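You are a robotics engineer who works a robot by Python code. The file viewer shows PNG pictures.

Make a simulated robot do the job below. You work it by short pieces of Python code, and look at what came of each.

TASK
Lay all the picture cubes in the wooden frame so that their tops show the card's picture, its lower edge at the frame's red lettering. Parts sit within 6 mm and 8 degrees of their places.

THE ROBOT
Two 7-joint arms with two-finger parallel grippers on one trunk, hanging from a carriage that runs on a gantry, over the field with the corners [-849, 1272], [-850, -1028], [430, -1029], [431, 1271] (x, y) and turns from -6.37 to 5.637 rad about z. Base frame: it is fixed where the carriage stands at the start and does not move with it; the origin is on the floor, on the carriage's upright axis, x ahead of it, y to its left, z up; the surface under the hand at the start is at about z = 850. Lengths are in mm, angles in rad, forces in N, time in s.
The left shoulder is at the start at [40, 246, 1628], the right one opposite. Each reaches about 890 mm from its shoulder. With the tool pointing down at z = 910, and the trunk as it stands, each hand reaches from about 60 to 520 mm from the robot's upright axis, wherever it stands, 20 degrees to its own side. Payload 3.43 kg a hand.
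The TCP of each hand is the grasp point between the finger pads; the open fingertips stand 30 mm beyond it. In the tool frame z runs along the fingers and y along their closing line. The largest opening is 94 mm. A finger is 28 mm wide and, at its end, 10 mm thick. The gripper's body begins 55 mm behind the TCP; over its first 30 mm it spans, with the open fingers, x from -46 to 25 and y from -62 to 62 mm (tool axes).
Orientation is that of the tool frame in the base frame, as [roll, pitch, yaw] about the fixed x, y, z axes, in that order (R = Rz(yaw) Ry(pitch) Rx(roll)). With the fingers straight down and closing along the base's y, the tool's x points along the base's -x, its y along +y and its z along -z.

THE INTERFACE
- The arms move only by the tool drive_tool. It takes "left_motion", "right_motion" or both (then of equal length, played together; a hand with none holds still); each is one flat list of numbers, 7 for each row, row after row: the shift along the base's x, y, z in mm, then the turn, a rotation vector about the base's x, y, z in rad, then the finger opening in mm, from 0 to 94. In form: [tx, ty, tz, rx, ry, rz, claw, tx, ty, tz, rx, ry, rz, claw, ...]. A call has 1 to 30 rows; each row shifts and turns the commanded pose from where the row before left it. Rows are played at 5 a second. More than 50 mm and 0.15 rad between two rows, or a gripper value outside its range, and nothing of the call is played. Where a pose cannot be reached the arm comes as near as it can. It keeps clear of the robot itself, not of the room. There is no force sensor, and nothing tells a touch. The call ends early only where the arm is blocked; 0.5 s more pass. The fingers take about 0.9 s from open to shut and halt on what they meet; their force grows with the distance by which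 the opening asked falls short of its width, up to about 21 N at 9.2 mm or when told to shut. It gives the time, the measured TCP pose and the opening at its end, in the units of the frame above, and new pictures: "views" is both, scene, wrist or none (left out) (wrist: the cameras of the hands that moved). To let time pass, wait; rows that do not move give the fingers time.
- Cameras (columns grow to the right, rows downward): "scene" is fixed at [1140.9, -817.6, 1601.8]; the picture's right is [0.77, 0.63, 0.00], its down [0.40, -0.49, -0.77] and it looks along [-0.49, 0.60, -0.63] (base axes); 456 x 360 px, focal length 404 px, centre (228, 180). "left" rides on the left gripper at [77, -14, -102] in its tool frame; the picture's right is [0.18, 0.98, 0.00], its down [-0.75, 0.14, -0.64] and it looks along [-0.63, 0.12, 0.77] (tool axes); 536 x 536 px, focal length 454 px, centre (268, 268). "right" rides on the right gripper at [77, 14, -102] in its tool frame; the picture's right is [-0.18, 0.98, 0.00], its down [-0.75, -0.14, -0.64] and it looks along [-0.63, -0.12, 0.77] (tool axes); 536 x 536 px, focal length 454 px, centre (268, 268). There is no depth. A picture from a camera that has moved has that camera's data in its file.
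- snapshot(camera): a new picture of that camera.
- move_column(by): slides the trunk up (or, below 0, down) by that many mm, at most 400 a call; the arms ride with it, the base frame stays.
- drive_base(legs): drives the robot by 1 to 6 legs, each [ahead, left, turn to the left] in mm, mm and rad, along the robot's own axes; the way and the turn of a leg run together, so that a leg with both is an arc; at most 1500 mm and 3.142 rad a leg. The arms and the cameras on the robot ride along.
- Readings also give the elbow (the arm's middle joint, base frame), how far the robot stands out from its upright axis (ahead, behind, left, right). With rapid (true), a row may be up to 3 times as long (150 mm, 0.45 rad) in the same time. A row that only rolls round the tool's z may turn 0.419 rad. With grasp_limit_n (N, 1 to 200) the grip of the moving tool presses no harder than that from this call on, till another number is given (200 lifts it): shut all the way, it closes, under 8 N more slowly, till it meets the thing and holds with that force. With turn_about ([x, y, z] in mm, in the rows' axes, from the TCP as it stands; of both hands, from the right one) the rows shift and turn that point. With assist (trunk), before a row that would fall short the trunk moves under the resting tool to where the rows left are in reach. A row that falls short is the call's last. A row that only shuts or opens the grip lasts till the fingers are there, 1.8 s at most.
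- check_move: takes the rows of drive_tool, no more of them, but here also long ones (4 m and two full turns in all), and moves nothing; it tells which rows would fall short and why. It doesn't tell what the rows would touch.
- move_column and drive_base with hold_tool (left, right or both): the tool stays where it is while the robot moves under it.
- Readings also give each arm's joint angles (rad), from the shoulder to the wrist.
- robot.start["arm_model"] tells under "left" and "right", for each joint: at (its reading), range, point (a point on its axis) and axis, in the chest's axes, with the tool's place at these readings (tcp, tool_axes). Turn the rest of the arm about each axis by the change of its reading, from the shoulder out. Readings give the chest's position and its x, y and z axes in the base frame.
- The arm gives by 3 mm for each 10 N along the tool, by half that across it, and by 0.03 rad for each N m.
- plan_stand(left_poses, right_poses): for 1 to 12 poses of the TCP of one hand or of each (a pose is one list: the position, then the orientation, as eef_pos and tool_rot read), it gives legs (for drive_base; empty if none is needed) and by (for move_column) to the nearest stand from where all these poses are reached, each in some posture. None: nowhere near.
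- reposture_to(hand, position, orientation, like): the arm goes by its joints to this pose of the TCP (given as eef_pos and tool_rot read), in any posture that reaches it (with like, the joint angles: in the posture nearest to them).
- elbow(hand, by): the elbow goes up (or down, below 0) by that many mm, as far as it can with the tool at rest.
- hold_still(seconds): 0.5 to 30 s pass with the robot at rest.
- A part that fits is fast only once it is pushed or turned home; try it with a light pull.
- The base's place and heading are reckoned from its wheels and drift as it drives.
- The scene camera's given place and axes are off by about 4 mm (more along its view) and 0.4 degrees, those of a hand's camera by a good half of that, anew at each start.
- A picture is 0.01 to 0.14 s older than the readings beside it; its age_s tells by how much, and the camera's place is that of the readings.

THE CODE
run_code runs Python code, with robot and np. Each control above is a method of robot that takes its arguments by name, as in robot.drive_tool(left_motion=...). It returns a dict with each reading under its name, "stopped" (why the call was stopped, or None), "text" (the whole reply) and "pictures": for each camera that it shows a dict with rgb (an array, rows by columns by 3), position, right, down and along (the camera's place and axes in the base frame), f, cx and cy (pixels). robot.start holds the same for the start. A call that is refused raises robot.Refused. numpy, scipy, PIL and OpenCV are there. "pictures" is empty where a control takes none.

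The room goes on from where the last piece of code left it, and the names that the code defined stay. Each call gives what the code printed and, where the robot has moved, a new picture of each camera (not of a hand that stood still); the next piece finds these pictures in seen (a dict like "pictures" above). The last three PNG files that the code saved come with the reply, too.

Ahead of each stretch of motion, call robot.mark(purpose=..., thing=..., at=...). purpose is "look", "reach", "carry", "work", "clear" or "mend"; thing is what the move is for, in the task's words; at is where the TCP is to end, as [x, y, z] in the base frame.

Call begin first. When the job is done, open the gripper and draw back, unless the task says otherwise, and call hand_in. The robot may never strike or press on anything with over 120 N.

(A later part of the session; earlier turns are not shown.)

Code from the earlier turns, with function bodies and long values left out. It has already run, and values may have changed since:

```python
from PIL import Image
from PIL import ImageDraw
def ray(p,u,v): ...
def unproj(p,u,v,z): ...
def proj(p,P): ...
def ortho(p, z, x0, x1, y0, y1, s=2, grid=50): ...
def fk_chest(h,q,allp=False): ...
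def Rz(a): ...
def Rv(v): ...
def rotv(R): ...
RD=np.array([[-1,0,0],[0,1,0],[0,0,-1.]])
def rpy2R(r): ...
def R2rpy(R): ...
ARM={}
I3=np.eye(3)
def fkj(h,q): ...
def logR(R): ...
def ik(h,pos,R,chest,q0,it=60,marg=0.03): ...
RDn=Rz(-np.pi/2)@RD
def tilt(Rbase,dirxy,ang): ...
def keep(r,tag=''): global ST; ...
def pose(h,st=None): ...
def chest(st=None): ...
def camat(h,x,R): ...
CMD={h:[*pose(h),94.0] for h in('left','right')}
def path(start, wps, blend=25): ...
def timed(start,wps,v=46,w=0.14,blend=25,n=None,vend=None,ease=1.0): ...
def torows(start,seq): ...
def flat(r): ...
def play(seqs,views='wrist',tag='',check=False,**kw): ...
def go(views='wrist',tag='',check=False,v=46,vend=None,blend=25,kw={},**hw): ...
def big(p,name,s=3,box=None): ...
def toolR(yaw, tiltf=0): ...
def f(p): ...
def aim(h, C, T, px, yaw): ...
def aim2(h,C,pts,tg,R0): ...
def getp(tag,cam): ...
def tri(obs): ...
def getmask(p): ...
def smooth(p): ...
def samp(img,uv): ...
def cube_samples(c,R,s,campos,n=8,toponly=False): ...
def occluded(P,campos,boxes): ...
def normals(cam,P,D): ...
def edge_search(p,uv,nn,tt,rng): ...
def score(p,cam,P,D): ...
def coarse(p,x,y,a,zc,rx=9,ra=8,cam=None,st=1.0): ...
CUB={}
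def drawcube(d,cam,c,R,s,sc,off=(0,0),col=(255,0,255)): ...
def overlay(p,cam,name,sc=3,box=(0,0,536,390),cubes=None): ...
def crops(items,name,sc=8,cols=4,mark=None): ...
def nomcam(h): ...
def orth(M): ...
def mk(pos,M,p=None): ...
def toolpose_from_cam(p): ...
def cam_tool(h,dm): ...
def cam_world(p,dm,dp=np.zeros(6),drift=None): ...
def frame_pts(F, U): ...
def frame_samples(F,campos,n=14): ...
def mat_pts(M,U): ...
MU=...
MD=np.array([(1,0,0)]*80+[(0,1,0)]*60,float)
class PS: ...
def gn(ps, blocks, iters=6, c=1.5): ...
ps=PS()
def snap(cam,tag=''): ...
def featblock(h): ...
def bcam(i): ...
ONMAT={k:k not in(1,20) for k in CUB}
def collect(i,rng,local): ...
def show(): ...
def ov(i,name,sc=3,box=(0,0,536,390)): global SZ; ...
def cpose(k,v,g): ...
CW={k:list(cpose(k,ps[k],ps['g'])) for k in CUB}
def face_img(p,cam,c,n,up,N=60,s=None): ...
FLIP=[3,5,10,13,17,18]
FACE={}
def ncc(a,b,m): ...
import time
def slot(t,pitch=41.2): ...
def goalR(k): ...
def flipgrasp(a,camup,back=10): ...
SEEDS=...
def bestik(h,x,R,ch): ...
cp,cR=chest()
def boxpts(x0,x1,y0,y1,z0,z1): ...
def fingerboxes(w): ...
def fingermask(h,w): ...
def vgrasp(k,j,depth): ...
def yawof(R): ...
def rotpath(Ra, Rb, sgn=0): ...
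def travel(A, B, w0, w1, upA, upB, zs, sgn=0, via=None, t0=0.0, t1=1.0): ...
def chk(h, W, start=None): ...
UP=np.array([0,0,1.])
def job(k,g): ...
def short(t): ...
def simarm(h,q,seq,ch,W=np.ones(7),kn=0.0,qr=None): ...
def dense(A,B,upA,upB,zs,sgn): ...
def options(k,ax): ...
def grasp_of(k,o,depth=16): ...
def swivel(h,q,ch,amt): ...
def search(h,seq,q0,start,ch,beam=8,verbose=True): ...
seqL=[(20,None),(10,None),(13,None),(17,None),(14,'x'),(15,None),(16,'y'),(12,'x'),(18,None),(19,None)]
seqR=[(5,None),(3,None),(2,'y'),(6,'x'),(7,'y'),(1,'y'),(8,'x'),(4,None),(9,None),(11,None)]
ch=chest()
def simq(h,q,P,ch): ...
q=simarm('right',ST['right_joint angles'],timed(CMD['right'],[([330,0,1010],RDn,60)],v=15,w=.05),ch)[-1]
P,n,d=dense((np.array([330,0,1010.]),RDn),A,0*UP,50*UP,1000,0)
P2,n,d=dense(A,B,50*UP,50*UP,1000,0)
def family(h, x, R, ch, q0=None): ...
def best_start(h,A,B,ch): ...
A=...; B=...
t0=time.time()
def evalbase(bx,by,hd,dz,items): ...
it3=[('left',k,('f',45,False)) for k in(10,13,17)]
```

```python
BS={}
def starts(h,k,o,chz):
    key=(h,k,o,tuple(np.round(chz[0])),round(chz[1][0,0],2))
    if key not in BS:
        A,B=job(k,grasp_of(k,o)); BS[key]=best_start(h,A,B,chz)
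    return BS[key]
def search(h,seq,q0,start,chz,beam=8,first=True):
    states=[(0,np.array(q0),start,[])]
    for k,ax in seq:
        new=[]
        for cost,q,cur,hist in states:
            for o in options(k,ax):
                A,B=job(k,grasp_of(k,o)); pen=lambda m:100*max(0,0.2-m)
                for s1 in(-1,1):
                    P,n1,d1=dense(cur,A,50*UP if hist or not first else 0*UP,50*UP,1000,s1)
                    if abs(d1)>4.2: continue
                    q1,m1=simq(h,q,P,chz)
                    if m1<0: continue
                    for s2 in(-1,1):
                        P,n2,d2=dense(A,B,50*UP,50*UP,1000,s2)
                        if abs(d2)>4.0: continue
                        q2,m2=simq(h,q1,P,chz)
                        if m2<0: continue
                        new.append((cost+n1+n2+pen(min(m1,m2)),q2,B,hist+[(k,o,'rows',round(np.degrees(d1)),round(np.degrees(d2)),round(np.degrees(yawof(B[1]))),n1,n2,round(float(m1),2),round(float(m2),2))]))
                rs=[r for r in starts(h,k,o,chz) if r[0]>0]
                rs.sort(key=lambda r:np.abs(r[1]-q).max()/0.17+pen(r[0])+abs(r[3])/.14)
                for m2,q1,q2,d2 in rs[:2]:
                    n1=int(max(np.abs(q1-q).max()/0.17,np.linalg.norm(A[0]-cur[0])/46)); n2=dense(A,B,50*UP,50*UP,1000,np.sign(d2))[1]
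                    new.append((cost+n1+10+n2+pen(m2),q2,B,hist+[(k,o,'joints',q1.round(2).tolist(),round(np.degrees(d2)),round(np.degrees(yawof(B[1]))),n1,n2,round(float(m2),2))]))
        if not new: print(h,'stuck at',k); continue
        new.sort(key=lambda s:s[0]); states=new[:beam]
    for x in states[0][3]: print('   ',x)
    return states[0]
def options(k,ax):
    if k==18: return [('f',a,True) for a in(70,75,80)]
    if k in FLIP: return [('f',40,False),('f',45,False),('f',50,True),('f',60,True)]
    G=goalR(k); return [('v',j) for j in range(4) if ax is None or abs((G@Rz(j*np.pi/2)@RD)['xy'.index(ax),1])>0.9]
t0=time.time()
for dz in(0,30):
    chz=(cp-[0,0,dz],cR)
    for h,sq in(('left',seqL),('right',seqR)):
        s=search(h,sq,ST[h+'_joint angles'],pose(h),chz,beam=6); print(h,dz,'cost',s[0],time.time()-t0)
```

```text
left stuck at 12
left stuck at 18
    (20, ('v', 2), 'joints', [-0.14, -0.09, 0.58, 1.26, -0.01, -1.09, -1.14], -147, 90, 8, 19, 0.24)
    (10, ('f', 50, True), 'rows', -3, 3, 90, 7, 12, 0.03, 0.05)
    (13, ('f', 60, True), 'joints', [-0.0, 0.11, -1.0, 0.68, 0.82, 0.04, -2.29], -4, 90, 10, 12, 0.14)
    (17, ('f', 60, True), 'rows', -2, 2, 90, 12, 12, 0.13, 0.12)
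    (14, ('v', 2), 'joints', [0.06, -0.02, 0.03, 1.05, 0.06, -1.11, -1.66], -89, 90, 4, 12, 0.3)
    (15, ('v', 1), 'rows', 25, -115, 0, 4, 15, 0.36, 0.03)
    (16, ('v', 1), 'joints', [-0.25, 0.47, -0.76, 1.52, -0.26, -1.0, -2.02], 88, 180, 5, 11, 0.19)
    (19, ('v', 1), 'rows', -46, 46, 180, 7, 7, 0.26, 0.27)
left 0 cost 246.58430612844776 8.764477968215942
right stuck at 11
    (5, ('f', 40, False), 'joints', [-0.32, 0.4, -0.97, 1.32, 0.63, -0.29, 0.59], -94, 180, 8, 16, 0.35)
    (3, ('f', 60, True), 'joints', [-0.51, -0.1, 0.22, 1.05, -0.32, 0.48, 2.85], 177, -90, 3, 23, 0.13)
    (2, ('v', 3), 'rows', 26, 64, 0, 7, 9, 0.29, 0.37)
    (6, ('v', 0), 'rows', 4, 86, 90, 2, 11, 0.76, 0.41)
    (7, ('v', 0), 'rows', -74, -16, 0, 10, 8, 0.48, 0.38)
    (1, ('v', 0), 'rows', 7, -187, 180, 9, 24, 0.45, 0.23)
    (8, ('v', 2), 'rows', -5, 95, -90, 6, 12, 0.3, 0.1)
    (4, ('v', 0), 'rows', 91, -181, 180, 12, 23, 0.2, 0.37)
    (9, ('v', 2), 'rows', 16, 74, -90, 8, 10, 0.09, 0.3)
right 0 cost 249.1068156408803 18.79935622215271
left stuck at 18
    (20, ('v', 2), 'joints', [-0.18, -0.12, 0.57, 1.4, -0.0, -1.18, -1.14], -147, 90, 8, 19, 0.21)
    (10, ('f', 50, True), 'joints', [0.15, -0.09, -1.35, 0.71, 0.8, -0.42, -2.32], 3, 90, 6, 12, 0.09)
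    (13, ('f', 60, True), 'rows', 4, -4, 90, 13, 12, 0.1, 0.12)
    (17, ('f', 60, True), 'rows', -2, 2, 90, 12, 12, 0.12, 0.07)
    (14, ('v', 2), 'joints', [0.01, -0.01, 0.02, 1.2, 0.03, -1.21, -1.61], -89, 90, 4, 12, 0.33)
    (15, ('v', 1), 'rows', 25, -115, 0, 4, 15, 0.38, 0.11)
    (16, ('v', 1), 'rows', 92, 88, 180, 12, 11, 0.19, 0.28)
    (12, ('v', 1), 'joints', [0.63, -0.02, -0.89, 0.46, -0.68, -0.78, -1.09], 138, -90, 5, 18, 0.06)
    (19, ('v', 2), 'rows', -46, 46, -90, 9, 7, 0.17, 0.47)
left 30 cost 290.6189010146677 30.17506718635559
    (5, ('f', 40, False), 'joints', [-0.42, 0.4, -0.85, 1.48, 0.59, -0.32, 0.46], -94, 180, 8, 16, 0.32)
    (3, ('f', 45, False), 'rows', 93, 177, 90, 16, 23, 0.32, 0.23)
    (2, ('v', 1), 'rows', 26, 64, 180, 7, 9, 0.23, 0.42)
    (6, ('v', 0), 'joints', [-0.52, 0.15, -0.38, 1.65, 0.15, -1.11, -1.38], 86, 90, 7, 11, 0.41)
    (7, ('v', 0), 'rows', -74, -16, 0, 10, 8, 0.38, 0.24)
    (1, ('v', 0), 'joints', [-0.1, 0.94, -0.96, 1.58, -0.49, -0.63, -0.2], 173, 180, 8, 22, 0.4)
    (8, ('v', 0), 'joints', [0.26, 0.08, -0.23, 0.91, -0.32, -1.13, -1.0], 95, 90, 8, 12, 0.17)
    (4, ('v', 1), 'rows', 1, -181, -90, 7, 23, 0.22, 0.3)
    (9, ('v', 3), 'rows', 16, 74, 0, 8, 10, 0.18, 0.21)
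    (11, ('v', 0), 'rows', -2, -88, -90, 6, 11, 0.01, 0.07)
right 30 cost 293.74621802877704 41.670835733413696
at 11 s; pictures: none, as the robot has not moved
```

```python
def jobT(a=45):
    g=flipgrasp(np.radians(a),False); c,R=CW[18]; G=Rv([np.pi/2,0,0]); s=np.array([c[0],c[1]-5,c[2]])
    return (c+R@g[0],R@g[1]),(s+G@g[0],G@g[1])
def jobmargin(h,k,ax,chz):
    if k=='T':
        r=best_start(h,*jobT(),chz); return r[0][0] if r else -1
    os_=[('f',45,False),('f',40,False)] if k in FLIP else options(k,ax)
    b=-1
    for o in os_:
        r=starts(h,k,o,chz)
        if r: b=max(b,r[0][0])
        if b>0.25: break
    return b
L_=[(20,None),(10,None),(13,None),(17,None),(14,'x'),(15,None),(16,'y'),(12,'x'),('T',None),(19,None)]
t0=time.time()
for bx,by,hd in[(410,188,-90),(410,130,-90),(410,80,-90),(360,130,-90),(360,80,-90),(410,130,-105),(410,80,-105),(360,130,-105),(360,80,-105),(410,130,-120)]:
    chz=(np.array([bx,by,1629.]),Rz(np.radians(hd)))
    print(bx,by,hd,'L',' '.join('%s:%.2f'%(k,jobmargin('left',k,ax,chz)) for k,ax in L_),'| R',' '.join('%s:%.2f'%(k,jobmargin('right',k,ax,chz)) for k,ax in seqR))
print(time.time()-t0)
```

```text
410 188 -90 L 20:0.49 10:0.05 13:0.06 17:-1.00 14:0.38 15:0.05 16:0.51 12:-1.00 T:0.13 19:0.62 | R 5:0.41 3:0.32 2:0.62 6:0.44 7:0.39 1:0.48 8:0.12 4:0.49 9:0.14 11:-0.10
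410 130 -90 L 20:0.54 10:0.08 13:0.07 17:-0.07 14:0.47 15:0.15 16:0.60 12:0.19 T:0.15 19:0.70 | R 5:0.46 3:0.31 2:0.66 6:0.51 7:0.43 1:0.53 8:0.20 4:0.52 9:0.44 11:0.11
410 80 -90 L 20:0.56 10:0.11 13:0.09 17:0.06 14:0.53 15:0.21 16:0.63 12:0.25 T:0.17 19:0.67 | R 5:0.41 3:0.26 2:0.59 6:0.56 7:0.46 1:0.57 8:0.25 4:0.51 9:0.59 11:0.22
360 130 -90 L 20:0.70 10:0.14 13:0.13 17:0.12 14:0.62 15:0.35 16:0.70 12:0.36 T:0.15 19:0.73 | R 5:0.45 3:0.13 2:0.58 6:0.33 7:0.24 1:0.40 8:-0.02 4:0.35 9:0.33 11:-0.13
360 80 -90 L 20:0.67 10:0.18 13:0.15 17:0.13 14:0.66 15:0.41 16:0.67 12:0.45 T:0.14 19:0.67 | R 5:0.47 3:0.04 2:0.60 6:0.38 7:0.26 1:0.45 8:0.04 4:0.36 9:0.50 11:0.01
410 130 -105 L 20:0.62 10:0.20 13:0.09 17:0.13 14:0.62 15:0.38 16:0.68 12:0.40 T:0.16 19:0.65 | R 5:0.38 3:0.35 2:0.53 6:0.32 7:0.33 1:0.33 8:0.02 4:0.42 9:0.02 11:-1.00
410 80 -105 L 20:0.57 10:0.19 13:0.07 17:0.11 14:0.60 15:0.38 16:0.66 12:0.40 T:0.13 19:0.62 | R 5:0.43 3:0.31 2:0.53 6:0.42 7:0.39 1:0.42 8:0.11 4:0.47 9:0.27 11:-0.07
360 130 -105 L 20:0.65 10:0.16 13:0.17 17:0.12 14:0.58 15:0.42 16:0.65 12:0.52 T:0.09 19:0.64 | R 5:0.44 3:0.24 2:0.39 6:0.14 7:0.13 1:0.20 8:-1.00 4:0.28 9:-1.00 11:-1.00
360 80 -105 L 20:0.62 10:0.15 13:0.16 17:0.12 14:0.61 15:0.38 16:0.62 12:0.55 T:0.08 19:0.62 | R 5:0.50 3:0.23 2:0.44 6:0.24 7:0.20 1:0.29 8:-0.10 4:0.33 9:0.12 11:-1.00
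410 130 -120 L 20:0.62 10:0.30 13:0.18 17:0.06 14:0.50 15:0.38 16:0.64 12:0.54 T:0.04 19:0.62 | R 5:0.33 3:0.39 2:0.33 6:0.15 7:0.23 1:0.15 8:-1.00 4:0.37 9:-1.00 11:-1.00
79.83556199073792
at 11 s; pictures: none, as the robot has not moved
```

```python
cp,cR=chest()
def emu(pz,bx,by,hd):
    R2=Rz(np.radians(hd)); T=cR@R2.T; return T@(pz[0]-[bx,by,0])+[cp[0],cp[1],0],T@pz[1]
def chkpose(h,pz):
    r=robot.check_move(**{h+'_motion':flat([*(pz[0]-CMD[h][0]),*logR(pz[1]@CMD[h][1].T),50])}); return short(r['text'])
for by in(80,110):
  for h,k,o in(('right',3,('f',40,False)),('right',5,('f',40,False)),('right',4,('v',2)),('right',4,('v',1)),('right',7,('v',0))):
    A,B=job(k,grasp_of(k,o)); B=(B[0]+[0,0,65],B[1]); print(by,h,k,o,chkpose(h,emu(B,405,by,-92)))
def options(k,ax):
    if k in(10,17): return [('f',a,False) for a in(45,50)]
    if k in FLIP: return [('f',40,False),('f',45,False)]
    G=goalR(k); return [('v',j) for j in range(4) if ax is None or abs((G@Rz(j*np.pi/2)@RD)['xy'.index(ax),1])>0.9]
seqL=[(10,None),(13,None),(17,None),(20,None),(14,'x'),(15,None),(16,'y'),(12,'x'),(19,None)]
t0=time.time()
for bx,by,hd in((405,80,-92),(390,100,-95)):
    chz=(np.array([bx,by,1629.]),Rz(np.radians(hd)))
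    for h,sq in(('left',seqL),('right',seqR)):
        x,R=pose(h); T=chz[1]@cR.T
        s=search(h,sq,ST[h+'_joint angles'],(T@(x-cp)+chz[0],T@R),chz,beam=5); print(h,bx,by,hd,'cost',s[0],time.time()-t0)
```

```text
80 right 3 ('f', 40, False) every row is in reach
80 right 5 ('f', 40, False) right hand short: row 1 (row 1: the arm would meet the robot's body; short by 104.0 mm and 0.96 rad; another posture of the arm reaches the last pose)
80 right 4 ('v', 2) every row is in reach
80 right 4 ('v', 1) every row is in reach
80 right 7 ('v', 0) every row is in reach
110 right 3 ('f', 40, False) every row is in reach
110 right 5 ('f', 40, False) right hand short: row 1 (row 1: the arm would meet the robot's body; short by 115.0 mm and 1.065 rad; another posture of the arm reaches the last pose)
110 right 4 ('v', 2) every row is in reach
110 right 4 ('v', 1) every row is in reach
110 right 7 ('v', 0) every row is in reach
    (10, ('f', 45, False), 'joints', [-0.05, -0.08, -1.29, 0.78, 0.88, -0.35, 0.73], 3, -90, 18, 12, 0.11)
    (13, ('f', 45, False), 'rows', 4, -4, -90, 12, 12, 0.14, 0.1)
    (17, ('f', 50, False), 'rows', -2, 2, -90, 12, 12, 0.1, 0.08)
    (20, ('v', 2), 'joints', [-0.53, 0.23, 0.29, 1.4, -0.53, -0.86, -0.26], -147, 90, 6, 19, 0.46)
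    (14, ('v', 2), 'rows', 89, -89, 90, 12, 12, 0.57, 0.56)
    (15, ('v', 1), 'rows', 25, -115, 0, 4, 15, 0.62, 0.2)
    (16, ('v', 1), 'rows', 92, 88, 180, 12, 11, 0.28, 0.56)
    (12, ('v', 1), 'joints', [0.43, 0.22, -1.13, 0.94, -0.73, -0.8, -0.73], 138, -90, 4, 18, 0.21)
    (19, ('v', 2), 'rows', -46, 46, -90, 9, 7, 0.3, 0.58)
left 405 80 -92 cost 268.0164404679804 8.465417385101318
    (5, ('f', 40, False), 'joints', [-0.44, 0.41, -1.11, 1.3, 0.8, -0.19, 0.61], -94, 180, 9, 16, 0.27)
    (3, ('f', 45, False), 'joints', [-0.65, 0.35, -0.65, 1.3, 0.54, 0.13, 0.43], 177, 90, 12, 23, 0.22)
    (2, ('v', 1), 'rows', 26, 64, 180, 7, 9, 0.22, 0.21)
    (6, ('v', 0), 'joints', [-0.7, 0.12, -0.4, 1.59, 0.27, -0.88, -1.49], 86, 90, 7, 11, 0.37)
    (7, ('v', 0), 'joints', [-0.26, 0.19, -0.17, 1.38, -0.3, -1.07, -1.4], -16, 0, 6, 8, 0.3)
    (1, ('v', 0), 'rows', 7, 173, 180, 9, 22, 0.39, 0.3)
    (8, ('v', 0), 'joints', [-0.05, 0.02, -0.19, 1.18, -0.03, -1.12, -1.31], 95, 90, 8, 12, 0.21)
    (4, ('v', 2), 'rows', 91, -181, 0, 12, 23, 0.27, 0.28)
    (9, ('v', 0), 'rows', 16, 74, 90, 8, 10, 0.35, 0.38)
    (11, ('v', 1), 'rows', -2, -88, 0, 6, 11, 0.16, 0.23)
right 405 80 -92 cost 283.2517791626356 16.95807719230652
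    (10, ('f', 45, False), 'joints', [-0.11, -0.06, -1.06, 0.86, 0.83, -0.26, 0.59], 3, -90, 17, 12, 0.12)
    (13, ('f', 45, False), 'rows', 4, -4, -90, 12, 12, 0.15, 0.12)
    (17, ('f', 50, False), 'rows', -2, 2, -90, 12, 12, 0.13, 0.12)
    (20, ('v', 3), 'joints', [-0.46, 0.07, 0.54, 1.37, -0.49, -0.94, 1.02], -147, 180, 6, 19, 0.4)
    (14, ('v', 2), 'rows', -1, -89, 90, 7, 12, 0.62, 0.62)
    (15, ('v', 1), 'rows', 25, -115, 0, 4, 15, 0.67, 0.25)
    (16, ('v', 1), 'rows', 92, 88, 180, 12, 11, 0.33, 0.68)
    (12, ('v', 1), 'rows', -48, 138, -90, 7, 18, 0.57, 0.18)
    (19, ('v', 2), 'rows', -46, 46, -90, 9, 7, 0.28, 0.45)
left 390 100 -95 cost 248.6404026327283 25.02402114868164
right stuck at 11
    (5, ('f', 40, False), 'joints', [-0.3, 0.42, -1.27, 1.29, 0.82, -0.29, 0.66], -94, 180, 8, 16, 0.22)
    (3, ('f', 45, False), 'joints', [-0.54, 0.39, -0.79, 1.3, 0.58, 0.04, 0.47], 177, 90, 12, 23, 0.2)
    (2, ('v', 1), 'rows', 26, 64, 180, 7, 9, 0.2, 0.34)
    (6, ('v', 0), 'joints', [-0.63, 0.09, -0.45, 1.56, 0.32, -0.92, -1.56], 86, 90, 7, 11, 0.33)
    (7, ('v', 0), 'joints', [-0.13, 0.23, -0.32, 1.3, -0.37, -1.07, -1.25], -16, 0, 6, 8, 0.28)
    (1, ('v', 0), 'rows', 7, 173, 180, 9, 22, 0.37, 0.36)
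    (8, ('v', 0), 'joints', [0.06, -0.01, -0.27, 1.06, -0.02, -1.11, -1.29], 95, 90, 7, 12, 0.09)
    (4, ('v', 2), 'rows', 91, -181, 0, 12, 23, 0.19, 0.29)
    (9, ('v', 0), 'rows', 16, 74, 90, 8, 10, 0.25, 0.3)
right 390 100 -95 cost 271.61848094268805 31.79499125480652
at 11 s; pictures: scene
```

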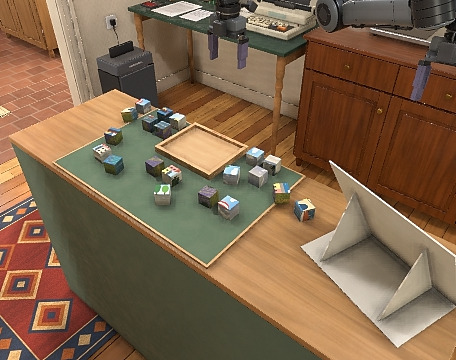

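```python
ct,res=tri([(bcam(3),325/3,932/3),(bcam(6),330,160.5)]); print(ct,res)
cb=unproj(bcam(5),131,314,855); print(cb)
nb=(395,90,-93); chN=(np.array([nb[0],nb[1],1629.]),Rz(np.radians(nb[2])))
latv=np.array([0.943,-0.333,0])
CARDP=np.array([cb+(ct-cb)*t+latv*s for t in np.linspace(0,1,25) for s in np.linspace(0,297,25)])
def handpts(w):
    g=w/2
    P=[boxpts(-17,17,s*g,s*(g+18),z,z) for s in(-1,1) for z in(-60,-30,0,30)]+[boxpts(-25,25,-55,55,z,z) for z in(-55,-85,-115)]+[boxpts(-46,-46,-20,20,-110,-55),boxpts(60,95,-32,32,-120,-85)]+[boxpts(-45,45,-45,45,z,z) for z in(-150,-190,-235)]
    return np.vstack(P)
def carddist(x,R,w): return np.linalg.norm((x+handpts(w)@R.T)[:,None]-CARDP[None],axis=2).min()
for j in(2,3):
    A,B=job(20,vgrasp(20,j,16)); rs=best_start('left',A,B,chN)
    print(j,'card distance at the grasp',carddist(*A,54),carddist(*A,94))
    for m,q1,q2,d in rs[:5]:
        pre=(A[0]+[0,0,85],A[1]); qp=simarm('left',q1,[(A[0]+[0,0,z],A[1]) for z in(20,40,60,85)],chN)[-1]
        q0=np.array(ST['left_joint angles']); tr=[fkj('left',q0+(qp-q0)*t) for t in np.linspace(0,1,11)]
        print(round(m,2),qp.round(2),round(d,2),'card',min(carddist(cp+cR@t[0],cR@t[1],94) for t in tr).round(),'elbow',min(t[3][3][1] for t in tr).round(),[(cp+cR@t[0]).round().tolist() for t in tr[::2]])
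```

```text
[ 875.3 -150.7 1100.4] [[0.0, -0.0], [-0.0, -0.0]]
[922.86061555 -19.96404751 855.        ]
2 card distance at the grasp 24.431120165809524 24.431120165809524
0.64 [-0.55  1.02 -0.38  1.73 -0.62 -0.59  0.84] -2.57 card 7.0 elbow 274.0 [[1002.0, 59.0, 1214.0], [1069.0, -17.0, 1243.0], [1075.0, -130.0, 1253.0], [998.0, -213.0, 1197.0], [889.0, -171.0, 1081.0], [831.0, 26.0, 992.0]]
0.63 [-0.43  1.12 -0.58  1.73 -0.55 -0.54  0.94] -2.57 card 7.0 elbow 274.0 [[1002.0, 59.0, 1214.0], [1066.0, -40.0, 1251.0], [1059.0, -170.0, 1267.0], [966.0, -253.0, 1209.0], [859.0, -194.0, 1083.0], [831.0, 26.0, 992.0]]
0.61 [-0.29  1.18 -0.79  1.74 -0.5  -0.52  1.02] -2.57 card 12.0 elbow 274.0 [[1002.0, 59.0, 1214.0], [1061.0, -64.0, 1257.0], [1037.0, -207.0, 1279.0], [930.0, -289.0, 1219.0], [828.0, -213.0, 1085.0], [831.0, 26.0, 992.0]]
0.6 [-0.63  0.9  -0.18  1.72 -0.69 -0.64  0.72] -2.57 card 3.0 elbow 274.0 [[1002.0, 59.0, 1214.0], [1067.0, 4.0, 1234.0], [1083.0, -92.0, 1237.0], [1022.0, -170.0, 1183.0], [914.0, -144.0, 1077.0], [831.0, 26.0, 992.0]]
0.59 [-0.15  1.22 -0.99  1.74 -0.46 -0.5   1.08] -2.57 card 25.0 elbow 274.0 [[1002.0, 59.0, 1214.0], [1053.0, -87.0, 1263.0], [1013.0, -242.0, 1291.0], [892.0, -319.0, 1230.0], [799.0, -229.0, 1088.0], [831.0, 26.0, 992.0]]
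3 card distance at the grasp 34.3670690555101 34.3670690555101
0.64 [-0.59  0.97 -0.29  1.72 -0.65 -0.61  2.36] -2.57 card 4.0 elbow 274.0 [[1002.0, 59.0, 1214.0], [1069.0, -8.0, 1240.0], [1079.0, -114.0, 1247.0], [1009.0, -195.0, 1191.0], [900.0, -160.0, 1079.0], [831.0, 26.0, 992.0]]
0.63 [-0.49  1.08 -0.5   1.73 -0.58 -0.56  2.47] -2.57 card 5.0 elbow 274.0 [[1002.0, 59.0, 1214.0], [1068.0, -30.0, 1248.0], [1066.0, -153.0, 1262.0], [981.0, -237.0, 1204.0], [872.0, -185.0, 1082.0], [831.0, 26.0, 992.0]]
0.58 [-0.65  0.84 -0.11  1.71 -0.73 -0.67  2.23] -2.57 card 8.0 elbow 274.0 [[1002.0, 59.0, 1214.0], [1065.0, 11.0, 1230.0], [1083.0, -77.0, 1230.0], [1028.0, -152.0, 1177.0], [922.0, -132.0, 1075.0], [831.0, 26.0, 992.0]]
0.54 [-0.68  0.68  0.05  1.71 -0.79 -0.75  2.08] -2.57 card 5.0 elbow 274.0 [[1002.0, 59.0, 1214.0], [1058.0, 27.0, 1219.0], [1080.0, -44.0, 1212.0], [1036.0, -112.0, 1160.0], [937.0, -103.0, 1069.0], [831.0, 26.0, 992.0]]
0.53 [-0.35  1.16 -0.7   1.73 -0.52 -0.53  2.56] -2.57 card 7.0 elbow 274.0 [[1002.0, 59.0, 1214.0], [1063.0, -54.0, 1255.0], [1047.0, -192.0, 1274.0], [946.0, -274.0, 1215.0], [841.0, -206.0, 1084.0], [831.0, 26.0, 992.0]]
at 11 s; pictures: none, as the robot has not moved
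```

```python
cp,cR=chest(); hd=np.arctan2(cR[1,0],cR[0,0]); th=np.radians(nb[2])-hd
dxy=(cR.T@np.array([nb[0]-cp[0],nb[1]-cp[1],0]))[:2]
V=np.array([[np.sin(th)/th,-(1-np.cos(th))/th],[(1-np.cos(th))/th,np.sin(th)/th]]); al=np.linalg.solve(V,dxy); print(al,th)
T=chN[1]@cR.T; x,R=pose('left'); print('card distance after',carddist(T@(x-cp)+chN[0],T@R,94))
old={h:[cR.T@(CMD[h][0]-cp),cR.T@CMD[h][1]] for h in CMD}
robot.mark(purpose='reach',thing='picture cubes',at=[float(v) for v in T@(x-cp)+chN[0]])
r=keep(robot.drive_base(legs=[[float(al[0]),float(al[1]),float(th)]]),'drive2'); print(r['text'])
cp,cR=chest()
for h in CMD:
    CMD[h][:2]=[cp+cR@old[h][0],orth(cR@old[h][1])]; x,R=pose(h); print(h,(x-CMD[h][0]).round(1),logR(R@CMD[h][1].T).round(4))
r3=snap('right','drive2'); l3=snap('left','drive2')
```

```text
[ 98.62565142 -11.90698221] -0.0418592134200686
card distance after 117.72084382650118
time: 12.5
left_eef_pos: [983.2, -62.2, 1213.4]
left_tool_rot: [2.997, 0.246, 1.272]
left_width: 94.0
left_joint angles: [-0.152, -0.003, 1.171, 2.032, 1.061, -1.977, -2.374]
left_elbow: [671.6, 75.7, 1291.2]
right_eef_pos: [406.6, -43.3, 1152.0]
right_tool_rot: [-3.141, 0.001, 1.526]
right_width: 94.2
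right_joint angles: [-0.274, 0.213, -0.969, 2.098, -0.511, -1.798, 1.471]
right_elbow: [105.0, 137.6, 1300.1]
trunk travel left (down, up): [-781.0, 0.0]
robot x, y, heading: [392.5, 89.6, -1.622]
stands out: [269.0, 107.0, 657.0, 370.0]
chest position: [395.0, 90.6, 1627.7]
chest axes: [[-0.0503, -0.9987, 0.0002], [0.9987, -0.0503, 0.0], [0.0001, 0.0002, 1.0]]
left [2.7 0.7 2.4] [-0.0007 -0.0026 -0.0018]
right [ 2.  -0.1  3.7] [-0.0007  0.0006 -0.005 ]
at 12 s; pictures: scene, right, left
```

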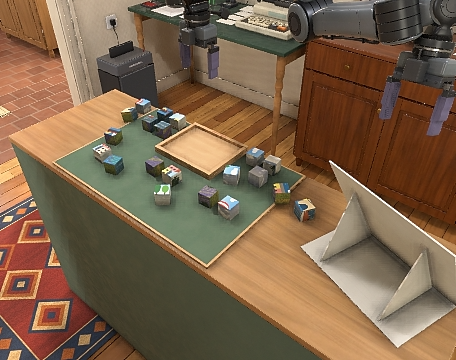

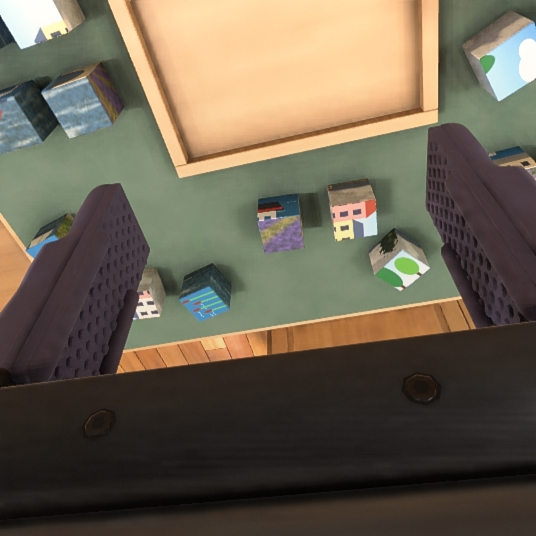

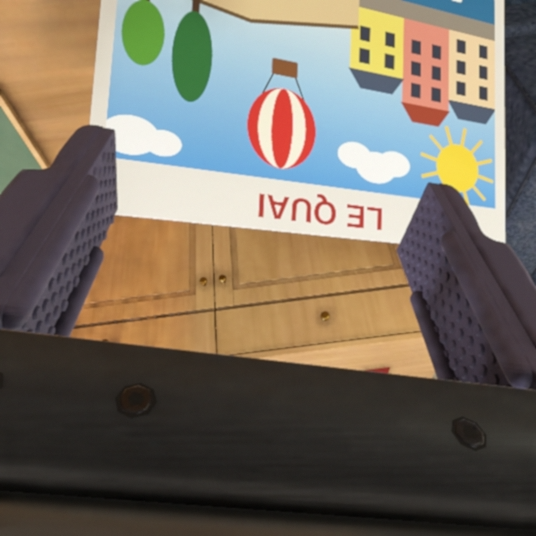

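```python
ps.L=np.linalg.inv(ps.cov); ps.m=ps.x.copy()
from scipy.linalg import block_diag
def addp(n,x,sig):
    k0=len(ps.x); ps.add(n,x,sig); ps.L=block_diag(ps.L,np.diag(1/ps.s[k0:]**2))
def gn2(blocks,iters=3,c=1.5,commit=False):
    for it in range(iters):
        A=ps.L.copy(); b=-ps.L@(ps.x-ps.m); allr=[]
        for names,fun,rob in blocks:
            vals=[ps[n].copy() for n in names]; r=fun(*vals); idx=[]; J=[]
            for n,v in zip(names,vals):
                for j in range(len(v)):
                    e=1e-4; v[j]+=e; J.append((fun(*vals)-r)/e); v[j]-=e; idx.append(ps.i[n].start+j)
            J=np.array(J).T; w=1/(1+(r/c)**2)**(1.5 if c<2 else 1) if rob else np.ones(len(r)); allr.append(r)
            A[np.ix_(idx,idx)]+=J.T@(J*w[:,None]); b[idx]-=J.T@(r*w)
        ps.x=ps.x+np.linalg.solve(A,b)
    if commit: ps.L=A; ps.m=ps.x.copy(); ps.cov=np.linalg.inv(A)
    return allr
def loosen(n,sig,x=None):
    C=np.linalg.inv(ps.L); i=np.arange(len(ps.x))[ps.i[n]]; C[i,i]+=np.broadcast_to(sig,i.shape)**2; ps.L=np.linalg.inv(C)
    if x is not None: ps.x[i]=ps.m[i]=x
def Rvf(v):
    t=np.sqrt(v[0]*v[0]+v[1]*v[1]+v[2]*v[2])
    if t<1e-12: return np.eye(3)
    a,b,c=v[0]/t,v[1]/t,v[2]/t; K=np.array([[0,-c,b],[c,0,-a],[-b,a,0]]); return I3+np.sin(t)*K+(1-np.cos(t))*K@K
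Rv=Rvf
def Rz(a): c,s=np.cos(a),np.sin(a); return np.array([[c,-s,0],[s,c,0],[0,0,1.]])
addp('drift2',[0,0,0],[2.5,2.5,.004]); loosen('F',[0,0,0,.3,.3,.2,.3,2.0]); loosen('g',[.3,0,0]); loosen(2,[1.5,1.5,.04,1.5,.04,.04],ps[2].copy())
OBJ={k:dict(n=k,kind='six' if len(ps[k])==6 else 'mat' if ONMAT[k] else 'table',R0=np.eye(3)) for k in CUB}
def opose(o,v,g,F,tool=None):
    kd=o['kind']
    if kd=='six': return np.array([v[0],v[1],v[3]]),Rv([v[4],v[5],0])@Rz(v[2])@o['R0']
    if kd=='held': return tool[0]+tool[1]@v[:3],tool[1]@Rv(v[3:])@o['R0']
    return np.array([v[0],v[1],{'mat':g[1],'table':g[2],'frame':F[7]}[kd]+g[0]/2]),Rz(v[2])@o['R0']
def cube(k,tool=None): o=OBJ[k]; return opose(o,ps[o['n']],ps['g'],ps['F'],tool)
def toolw(p,dp,dr):
    if 'tp' not in p: p['tp']=toolpose_from_cam(p)
    x,R=p['tp']; Z=Rz(dr[2]); return Z@(x+dp[:3]-[395,90,0])+[395+dr[0],90+dr[1],0],Z@Rv(dp[3:])@R
def camw(p,dm,dp,dr):
    x,R=toolw(p,dp,dr); t,M=cam_tool(p['cam'],dm); return mk(x+R@t,R@M)
def rails():
    F=ps['F']; zt=ps['g'][1]; R=Rz(F[2]); c=np.array([F[0],F[1],(F[6]+zt)/2]); hz=(F[6]-zt)/2; t=F[5]/2
    return [(c+R@[s*(F[3]/2+t),0,0],R,np.array([t,F[4]/2+2*t,hz])) for s in(-1,1)]+[(c+R@[0,s*(F[4]/2+t),0],R,np.array([F[3]/2+2*t,t,hz])) for s in(-1,1)]
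def fingerboxes(w):
    g=w/2+1.6
    return [boxpts(-14.7,14.7,s*g,s*(g+11.5),-5,30.3) for s in(-1,1)]+[boxpts(-17.5,17.5,s*(g-0.3),s*(g+17.5),-60,8) for s in(-1,1)]
def heldby(h): return next((k for k,o in OBJ.items() if o['kind']=='held' and o['h']==h),None)
def pcam(p): return camw(p,ps[p['cam']],ps[p['pn']],ps['drift2'])
def ptool(p): return toolw(p,ps[p['pn']],ps['drift2'])
def model_samples(p):
    h=p['cam']; cam=pcam(p); tool=ptool(p); g=ps['g']; m=getmask(p); cp_=cam['position']
    ks=[k for k,o in OBJ.items() if o['kind']!='held' or o['h']==h]
    bx={k:(*cube(k,tool),np.full(3,g[0]/2)) for k in ks}; rl=rails(); out={}
    def vis(P,D,boxes):
        ok=(P-cp_)@cam['along']>30
        uv,nn,tt=normals(cam,np.where(ok[:,None],P,cp_+cam['along']*100),D); uv=np.clip(uv,-50,600)
        ok&=(samp(m,uv)>0)&(samp(m,uv+nn*3)>0)&(samp(m,uv-nn*3)>0)
        if ok.any(): ok&=~occluded(P,cp_,boxes)
        return ok
    for k in ks:
        c,R,_=bx[k]; dist=np.linalg.norm(c-cp_)
        if (c-cp_)@cam['along']<20 or dist>520: continue
        U,D=cube_samples(c,R,g[0],cp_,n=10 if dist<260 else 5); P=c+U@R.T*g[0]
        ok=vis(P,D@R.T,[(b[0],b[1],b[2]+0.35) for j,b in bx.items() if j!=k]+[(b[0],b[1],b[2]+0.3) for b in rl])
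        if ok.sum()>=5: out[k]=(U[ok],P[ok],(D@R.T)[ok])
    F=np.r_[ps['F'],g[1]]; U,D=frame_samples(F,cp_,n=26); P=frame_pts(F,U); ok=vis(P,D,[(b[0],b[1],b[2]+0.6) for b in bx.values()]+[(b[0],b[1],b[2]-0.3) for b in rl])
    if ok.sum()>=5: out['F']=(U[ok],P[ok],D[ok])
    P=mat_pts(ps['M'],MU); ok=vis(P,MD,[(b[0],b[1],b[2]+1.5) for b in list(bx.values())+rl])
    if ok.sum()>=5: out['M']=(MU[ok],P[ok],MD[ok])
    return out
NP=[0]
def observe(p,rc=4,fresh=(),rngs=(3,2,1.5),verbose=True):
    h=p['cam']; NP[0]+=1; p['pn']=('q',NP[0]); addp(p['pn'],np.zeros(6),[0.9]*3+[.002]*3); hk=heldby(h)
    def grid(P,D,axes,r,st):
        cam=pcam(p); G=np.array([i*axes[0]+j*axes[1] for i in np.arange(-r,r+.01,st) for j in np.arange(-r,r+.01,st)])
        s=score(p,cam,(P[None]+G[:,None]).reshape(-1,3),np.tile(D,(len(G),1))).reshape(len(G),-1).sum(1); return G[s.argmax()]
    ms=model_samples(p); st=[v for k,v in ms.items() if k!=hk and k not in fresh]
    if st and rc: ps.x[ps.i[p['pn']]][:3]-=grid(np.vstack([v[1] for v in st]),np.vstack([v[2] for v in st]),I3[:2],rc,0.5)
    ms=model_samples(p)
    for k in fresh:
        if k not in ms: continue
        if k==hk: R=ptool(p)[1]; ps.x[ps.i[OBJ[k]['n']]][:3]+=R.T@grid(ms[k][1],ms[k][2],[R[:,0],R[:,2]],5,0.5)
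        else: ps.x[ps.i[OBJ[k]['n']]][:2]+=grid(ms[k][1],ms[k][2],I3[:2],2.5,0.5)[:2]
    base=[h,p['pn'],'drift2']; sig=0.5
    for n_,rng in enumerate(rngs):
        cam=pcam(p); B=[]; keys=[]; p['pts']=[]
        for k,(U,P,D) in model_samples(p).items():
            uv,nn,tt=normals(cam,P,D); q,s=edge_search(p,uv,nn,tt,rng); ok=s>7
            if ok.sum()<4: continue
            U,q,nn=U[ok],q[ok],nn[ok]; keys.append(k); p['pts'].append(q)
            if k=='F': B.append((base+['F','g'],lambda dm,dp,dr,F,g,U=U,q=q,nn=nn:((proj(camw(p,dm,dp,dr),frame_pts(np.r_[F,g[1]],U))-q)*nn).sum(1)/sig,True))
            elif k=='M': B.append((base+['M'],lambda dm,dp,dr,M,U=U,q=q,nn=nn:((proj(camw(p,dm,dp,dr),mat_pts(M,U))-q)*nn).sum(1)/sig,True))
            else:
                def f(dm,dp,dr,v,g,F,U=U,q=q,nn=nn,o=dict(OBJ[k])):
                    c,R=opose(o,v,g,F,toolw(p,dp,dr) if o['kind']=='held' else None); return ((proj(camw(p,dm,dp,dr),c+U@R.T*g[0])-q)*nn).sum(1)/sig
                B.append((base+[OBJ[k]['n'],'g','F'],f,True))
        rr=gn2(B,3,c=[3,2,1.5,1.5,1.5][n_],commit=n_==len(rngs)-1)
    x,R=ptool(p); p['true']=(x,R)
    if p['st'] is ST: ERR[h]=(x-CMD[h][0],R@CMD[h][1].T)
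    if verbose:
        print(h,'seen',{k:(len(r),round(float(np.median(abs(r))*sig),2)) for k,r in zip(keys,rr)})
        print('  pose corr',ps[p['pn']].round(3),'sd',np.sqrt(np.diag(ps.cov)[ps.i[p['pn']]]).round(3)[:3],'true-cmd',ERR[h][0].round(2),logR(ERR[h][1]).round(4))
        if hk: print('  held',hk,ps[OBJ[hk]['n']].round(3),'sd',np.sqrt(np.diag(ps.cov)[ps.i[OBJ[hk]['n']]]).round(3))
ERR={h:(np.zeros(3),np.eye(3)) for h in CMD}
def view(p,name=None,sc=3,box=(0,0,536,390)):
    cam=pcam(p); im=Image.fromarray(p['rgb']).crop(box); im=im.resize((int(im.width*sc),int(im.height*sc)),Image.BICUBIC); d=ImageDraw.Draw(im)
    for k,(U,P,D) in model_samples(p).items():
        for a,b in zip((proj(cam,P-D*0.6)-box[:2])*sc,(proj(cam,P+D*0.6)-box[:2])*sc): d.line([tuple(a),tuple(b)],fill='blue' if k in('F','M') else 'magenta',width=1)
    if name: im.save(name)
    return im
def state():
    for n in['right','left','drift2','g','F']: print(n,np.round(ps[n],4 if n in('right','left','drift2') else 3).tolist())
t0=time.time(); observe(r3); print(time.time()-t0); state(); view(r3,'a.png')
# clearances
def handboxes(w,k=None):
    g=w/2; B=[]
    for s in(-1,1):
        B+=[('tip',[0,s*(g+6),15],[14.3,6,15]),('finger',[0,s*(g+9.5),-26],[17.5,9.5,34])]
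    B+=[('body',[0,0,-85],[26,max(56,g+18),30]),('motor',[-35,0,-85],[11,22,30]),('cam',[62,0,-104],[36,32,18]),('wrist',[0,0,-178],[48,48,62])]
    return [(n,np.array(c,float),np.array(hs,float)) for n,c,hs in B]
def sat(c,R,hs,C,RR,HS):
    ax=np.concatenate([np.broadcast_to(R.T,(len(C),3,3)),RR.transpose(0,2,1),np.cross(R.T[None,:,None],RR.transpose(0,2,1)[:,None]).reshape(len(C),9,3)],1)
    n=np.linalg.norm(ax,axis=2); ax=ax/np.maximum(n,1e-9)[...,None]
    d=abs(np.einsum('nak,nk->na',ax,C-c))-abs(ax@R)@hs-np.einsum('naj,nj->na',abs(np.einsum('nak,nkj->naj',ax,RR)),HS)
    return np.where(n>1e-3,d,-1e9).max(1)
def world(skip=()):
    g=ps['g']; F=ps['F']; M=ps['M']
    W={k:(*cube(k),np.full(3,g[0]/2)) for k,o in OBJ.items() if o['kind']!='held' and k not in skip}
    W.update({'rail%d'%i:b for i,b in enumerate(rails())})
    W['floor']=(np.array([F[0],F[1],F[7]-50]),Rz(F[2]),np.array([F[3]/2,F[4]/2,50])); W['mat']=(np.array([M[0],M[1],g[1]-50]),Rz(M[2]),np.array([320,220,50.]))
    W['table']=(np.array([600,-170,g[2]-100]),I3,np.array([780,232,100.]))
    u=(ct-cb)/np.linalg.norm(ct-cb); l=latv-u*(latv@u); l/=np.linalg.norm(l); W['card']=((cb+ct)/2+l*148,np.array([l,u,np.cross(l,u)]).T,np.array([150,np.linalg.norm(ct-cb)/2,3]))
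    return W
def fine(start,seq,n=3):
    out=[]; a=start
    for b in seq:
        dr=logR(b[1]@a[1].T)
        out+=[(a[0]+(b[0]-a[0])*t,Rv(dr*t)@a[1],a[2]+(b[2]-a[2])*t) for t in np.arange(1,n+1)/n]; a=b
    return out
def true_of(h,s): return (s[0]+ERR[h][0],ERR[h][1]@s[1],*s[2:])
def cmd_of(h,s): return (s[0]-ERR[h][0],ERR[h][1].T@s[1],*s[2:])
def clear(h,seq,start=None,held=None,skip=(),thr=12):
    W=world(skip); names=list(W); C,RR,HS=[np.array([W[n][i] for n in names]) for i in range(3)]; best={}
    for i,s in enumerate(fine(start or CMD[h],seq)):
        x,R,w=true_of(h,s); bs=[(n,x+R@c,R,hs) for n,c,hs in handboxes(max(w,39.5) if held is not None else w)]
        if held is not None: bs.append(('cube',x+R@held[0],R@held[1],np.full(3,ps['g'][0]/2)))
        for n,c,Rb,hs in bs:
            d=sat(c,Rb,hs,C,RR,HS)
            for j in np.where(d<thr)[0]:
                if d[j]<best.get((n,names[j]),(1e9,))[0]: best[(n,names[j])]=(round(float(d[j]),1),round((i+1)/3,1))
    return best
def handgap(sL,sR):
    N=max(len(sL),len(sR)); sL=list(sL)+[sL[-1]]*(N-len(sL)); sR=list(sR)+[sR[-1]]*(N-len(sR)); best=(1e9,)
    for i,(a,b) in enumerate(zip(fine(CMD['left'],sL,2),fine(CMD['right'],sR,2))):
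        ex=[('cube',np.array([0,0,38.]),np.full(3,22.))]; hb=handboxes(b[2])+ex
        C=np.array([b[0]+b[1]@c for n,c,hs in hb]); RR=np.array([b[1]]*len(hb)); HS=np.array([hs for n,c,hs in hb])
        for n,c,hs in handboxes(a[2])+ex:
            d=sat(a[0]+a[1]@c,a[1],hs,C,RR,HS)
            if d.min()<best[0]: best=(round(float(d.min())),n,hb[d.argmin()][0],(i+1)/2)
    return best
```

```text
right seen {3: (24, 0.32), 5: (41, 0.33), 6: (16, 0.18), 7: (19, 0.19), 9: (44, 0.18), 10: (34, 0.3), 11: (32, 0.26), 12: (38, 0.21), 13: (5, 0.16), 15: (38, 0.15), 'F': (173, 0.06), 'M': (29, 0.07)}
  pose corr [-0.146 -0.002 -0.154 -0.001 -0.001  0.   ] sd [0.849 0.849 0.377] true-cmd [ 1.6  -0.29  2.88] [-0.001   0.0014 -0.0019]
0.5931868553161621
right [0.2124, -1.8048, 0.272, -0.0, 0.0009, 0.0042]
left [-1.4534, -1.2275, 2.5199, -0.0057, 0.0032, 0.0037]
drift2 [-1.1247, -0.0171, 0.0003]
g [39.401, 861.085, 852.862]
F [410.754, -51.833, -0.001, 206.249, 165.113, 11.685, 882.055, 871.604]
at 12 s; pictures: a.png
```

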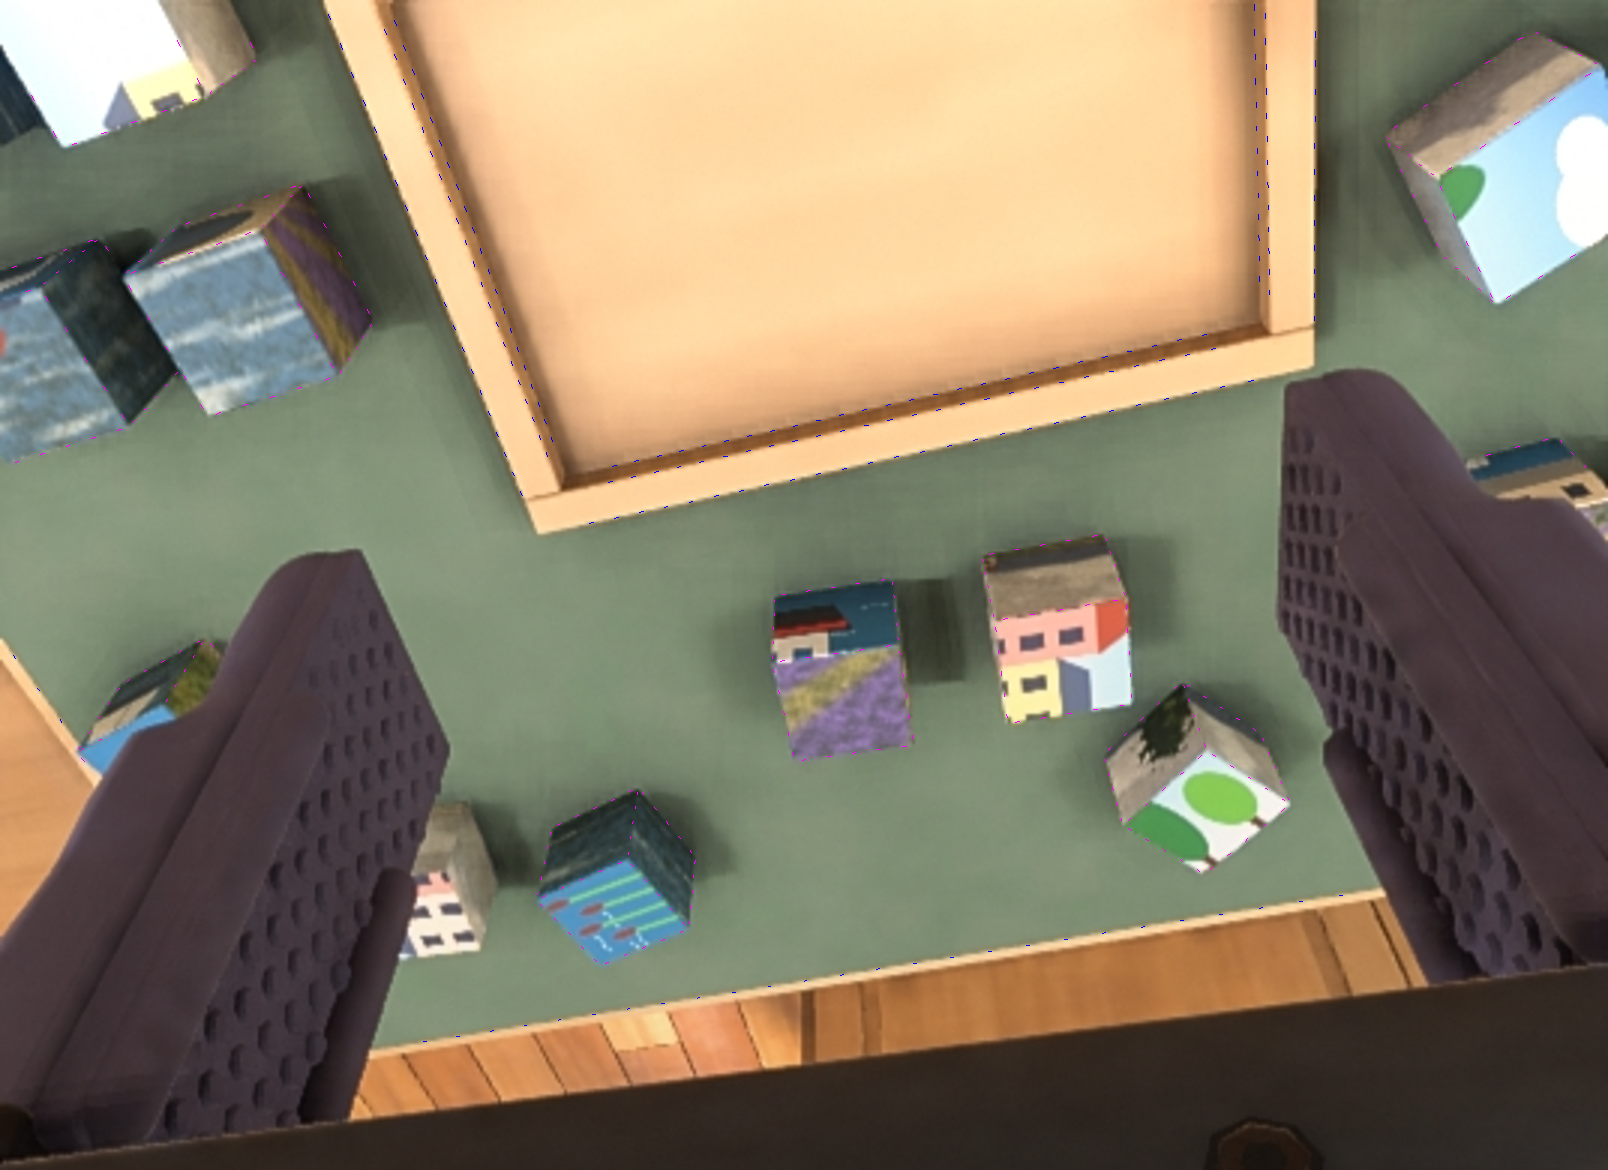

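```python
PX,PY=41.3,41.3
def slot(t):
    F=ps['F']; return np.array([F[0],F[1],F[7]+ps['g'][0]/2])+Rz(F[2])@[(2-t[1])*PX,(t[0]-1.5)*PY,0]
def job(k,g):
    c,R=cube(k); G=goalR(k); s=slot(FACE[k]['t'])
    return (c+R@g[0],R@g[1]),(s+G@g[0],G@g[1])
SZ=39.4; ch=chest()
def simW(h,W,q=None,start=None):
    seq=timed(start or CMD[h],W,v=20,w=.06); Q=simarm(h,q if q is not None else ST[h+'_joint angles'],seq,chest()); m=ARM[h]
    return Q[-1].round(2),np.minimum(Q-m['lo'],m['hi']-Q).min(0).round(2),int(min(abs(fkj(h,q)[3][3][1]) for q in Q))
for a in(45,50):
    A,B=job(10,flipgrasp(np.radians(a),False)); pre=(A[0]+[0,0,50],A[1]); hov=(B[0]+[0,0,20],B[1])
    Rv0=Rz(-0.05)@RDn
    for name,W0 in dict(a=[([800,-75,1180],Rv(0.5*logR(Rv0@CMD['left'][1].T))@CMD['left'][1],75,100),([620,-110,1080],Rv0,54,100),(pre[0],pre[1],54)],
                       b=[([760,-120,1190],Rv0,75,100),([560,-150,1080],Rv0,54,100),(pre[0],pre[1],54)],
                       c=[([700,-75,1150],Rv0,75,100),([480,-120,1020],Rv0,54,100),(pre[0],pre[1],54)]).items():
        W1=W0+[(A[0],A[1],54,0.1)]+travel(A,hov,30,30,40*UP,15*UP,960)
        print(a,name,simW('left',W0),simW('left',W1)); print('   ',short(chk('left',W0)[1]),'|',short(chk('left',W1)[1]))
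A,B=job(5,flipgrasp(np.radians(40),False)); pre=(A[0]+[0,0,50],A[1]); hov=(B[0]+[0,0,20],B[1])
for name,W0 in dict(a=[(pre[0],pre[1],54)],b=[([270,-60,1060],Rv0,70,60),(pre[0],pre[1],54)],c=[([240,-50,1130],Rv0,70,60),(pre[0],pre[1],54)]).items():
    W1=W0+[(A[0],A[1],54,0.1)]+travel(A,hov,30,30,40*UP,15*UP,960)
    print(name,simW('right',W0),simW('right',W1)); print('   ',short(chk('right',W0)[1]),'|',short(chk('right',W1)[1]))
```

```text
45 a (array([-0.52, -0.4 , -0.25,  1.27,  0.34,  0.04, -0.32]), array([0.41, 0.  , 1.42, 0.16, 0.4 , 0.04, 0.65]), 106) (array([-0.13, -0.19, -0.41,  0.95,  1.33, -1.71, -0.85]), array([0.41, 0.  , 1.42, 0.16, 0.04, 0.04, 0.65]), 105)
    left hand short: row 13, 14, 15, 16 (row 13: the arm would meet the other arm; short by 43.0 mm and 0.122 rad; no clear posture reaches the last pose from here; it does with the tool turned by [-0.262, 0.017, 0.0] rad about the base axes) | left hand short: row 12, 13, 14, 15, 16 (row 12: the arm would meet the robot's body; short by 7.0 mm and 0.017 rad; another posture of the arm reaches the last pose)
45 b (array([-0.39, -0.16, -0.66,  1.22,  0.66, -0.12,  0.05]), array([0.5 , 0.24, 1.43, 0.16, 0.4 , 0.04, 0.67]), 173) (array([-0.26, -0.13, -0.36,  1.18,  0.69, -1.74, -0.27]), array([0.5 , 0.19, 1.43, 0.16, 0.4 , 0.04, 0.67]), 156)
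    left hand short: row 14, 15, 16, 17 (row 14: the arm would meet the other arm; short by 29.0 mm and 0.105 rad; no clear posture reaches the last pose from here; it does with the tool turned by [-0.262, 0.017, 0.0] rad about the base axes) | left hand short: row 13, 14, 15, 16, 17 (row 13: the arm would meet the other arm; short by 11.0 mm and 0.035 rad; another posture of the arm reaches the last pose)
45 c (array([-0.41, -0.19, -0.61,  1.22,  0.63, -0.09,  0.01]), array([0.37, 0.13, 1.42, 0.14, 0.4 , 0.04, 0.66]), 165) (array([-0.25, -0.13, -0.37,  1.17,  0.75, -1.74, -0.32]), array([0.37, 0.13, 1.42, 0.14, 0.4 , 0.04, 0.66]), 152)
    left hand short: row 13, 14, 15, 16, 17, 18 (row 13: the arm would meet the other arm; short by 11.0 mm and 0.035 rad; no clear posture reaches the last pose from here; it does with the tool turned by [-0.192, -0.122, 0.122] rad about the base axes) | left hand short: row 12, 13, 14, 15, 16, 17, 18, 19, 20, 21, 22, 23 (row 12: the arm would meet the other arm; short by 34.0 mm and 0.087 rad; another posture of the arm reaches the last pose)
50 a (array([-0.52, -0.4 , -0.22,  1.21,  0.29,  0.18, -0.32]), array([0.39, 0.  , 1.42, 0.16, 0.4 , 0.04, 0.65]), 107) (array([-0.2 , -0.19, -0.4 ,  1.06,  1.37, -1.63, -0.89]), array([0.39, 0.  , 1.42, 0.16, 0.01, 0.04, 0.65]), 106)
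    left hand short: row 13, 14, 15, 16 (row 13: the arm would meet the robot's body; short by 39.0 mm and 0.122 rad; another posture of the arm reaches the last pose) | left hand short: row 13, 14, 15, 16 (row 13: the arm would meet the other arm; short by 45.0 mm and 0.14 rad; another posture of the arm reaches the last pose)
50 b (array([-0.4 , -0.18, -0.64,  1.15,  0.65,  0.03,  0.07]), array([0.5 , 0.22, 1.43, 0.16, 0.4 , 0.04, 0.67]), 167) (array([-0.32, -0.11, -0.39,  1.27,  0.73, -1.68, -0.29]), array([0.5 , 0.16, 1.43, 0.16, 0.4 , 0.04, 0.67]), 147)
    left hand short: row 13, 14, 15, 16, 17 (row 13: the arm would meet the other arm; short by 10.0 mm and 0.035 rad; another posture of the arm reaches the last pose) | left hand short: row 13, 14, 15, 16, 17 (row 13: the arm would meet the other arm; short by 20.0 mm and 0.07 rad; another posture of the arm reaches the last pose)
50 c (array([-0.41, -0.19, -0.61,  1.16,  0.63,  0.05,  0.04]), array([0.37, 0.13, 1.42, 0.14, 0.4 , 0.04, 0.66]), 163) (array([-0.31, -0.11, -0.4 ,  1.26,  0.76, -1.68, -0.31]), array([0.37, 0.13, 1.42, 0.14, 0.4 , 0.04, 0.66]), 146)
    left hand short: row 13, 14, 15, 16, 17, 18 (row 13: the arm would meet the other arm; short by 39.0 mm and 0.122 rad; another posture of the arm reaches the last pose) | left hand short: row 12, 13, 14, 15, 16, 17, 18, 19, 20, 21, 22, 23, 24, 25, 26, 27, 28 (row 12: the arm would meet the other arm; short by 39.0 mm and 0.122 rad; another posture of the arm reaches the last pose)
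a (array([ 0.86, -0.05, -2.57,  1.7 , -0.23, -1.54,  3.  ]), array([0.91, 0.36, 0.  , 0.42, 0.89, 0.26, 0.  ]), 213) (array([-0.16,  0.53, -0.94,  1.35, -0.56,  0.02,  2.86]), array([0.1 , 0.  , 0.  , 0.  , 0.  , 0.26, 0.  ]), 98)
    every row is in reach | right hand short: row 5, 6, 7, 10, 11, 12, 13 (row 5: joint 3, 7 at its end (1 is at the shoulder); short by 25.0 mm and 0.07 rad; another posture of the arm reaches the last pose)
b (array([ 0.4 ,  0.34, -2.57,  1.43,  1.38, -1.06,  1.18]), array([0.79, 0.64, 0.  , 0.41, 0.09, 0.24, 1.39]), 300) (array([-0.03,  0.59, -1.2 ,  1.37, -0.39,  0.08,  3.  ]), array([0.79, 0.64, 0.  , 0.41, 0.17, 0.24, 0.  ]), 301)
    every row is in reach | every row is in reach
c (array([ 0.4 ,  0.34, -2.57,  1.43,  1.38, -1.06,  1.18]), array([0.61, 0.64, 0.  , 0.24, 0.09, 0.23, 1.32]), 301) (array([-0.03,  0.59, -1.2 ,  1.37, -0.39,  0.08,  3.  ]), array([0.6 , 0.64, 0.  , 0.24, 0.13, 0.23, 0.  ]), 301)
    every row is in reach | every row is in reach
at 12 s; pictures: scene
```

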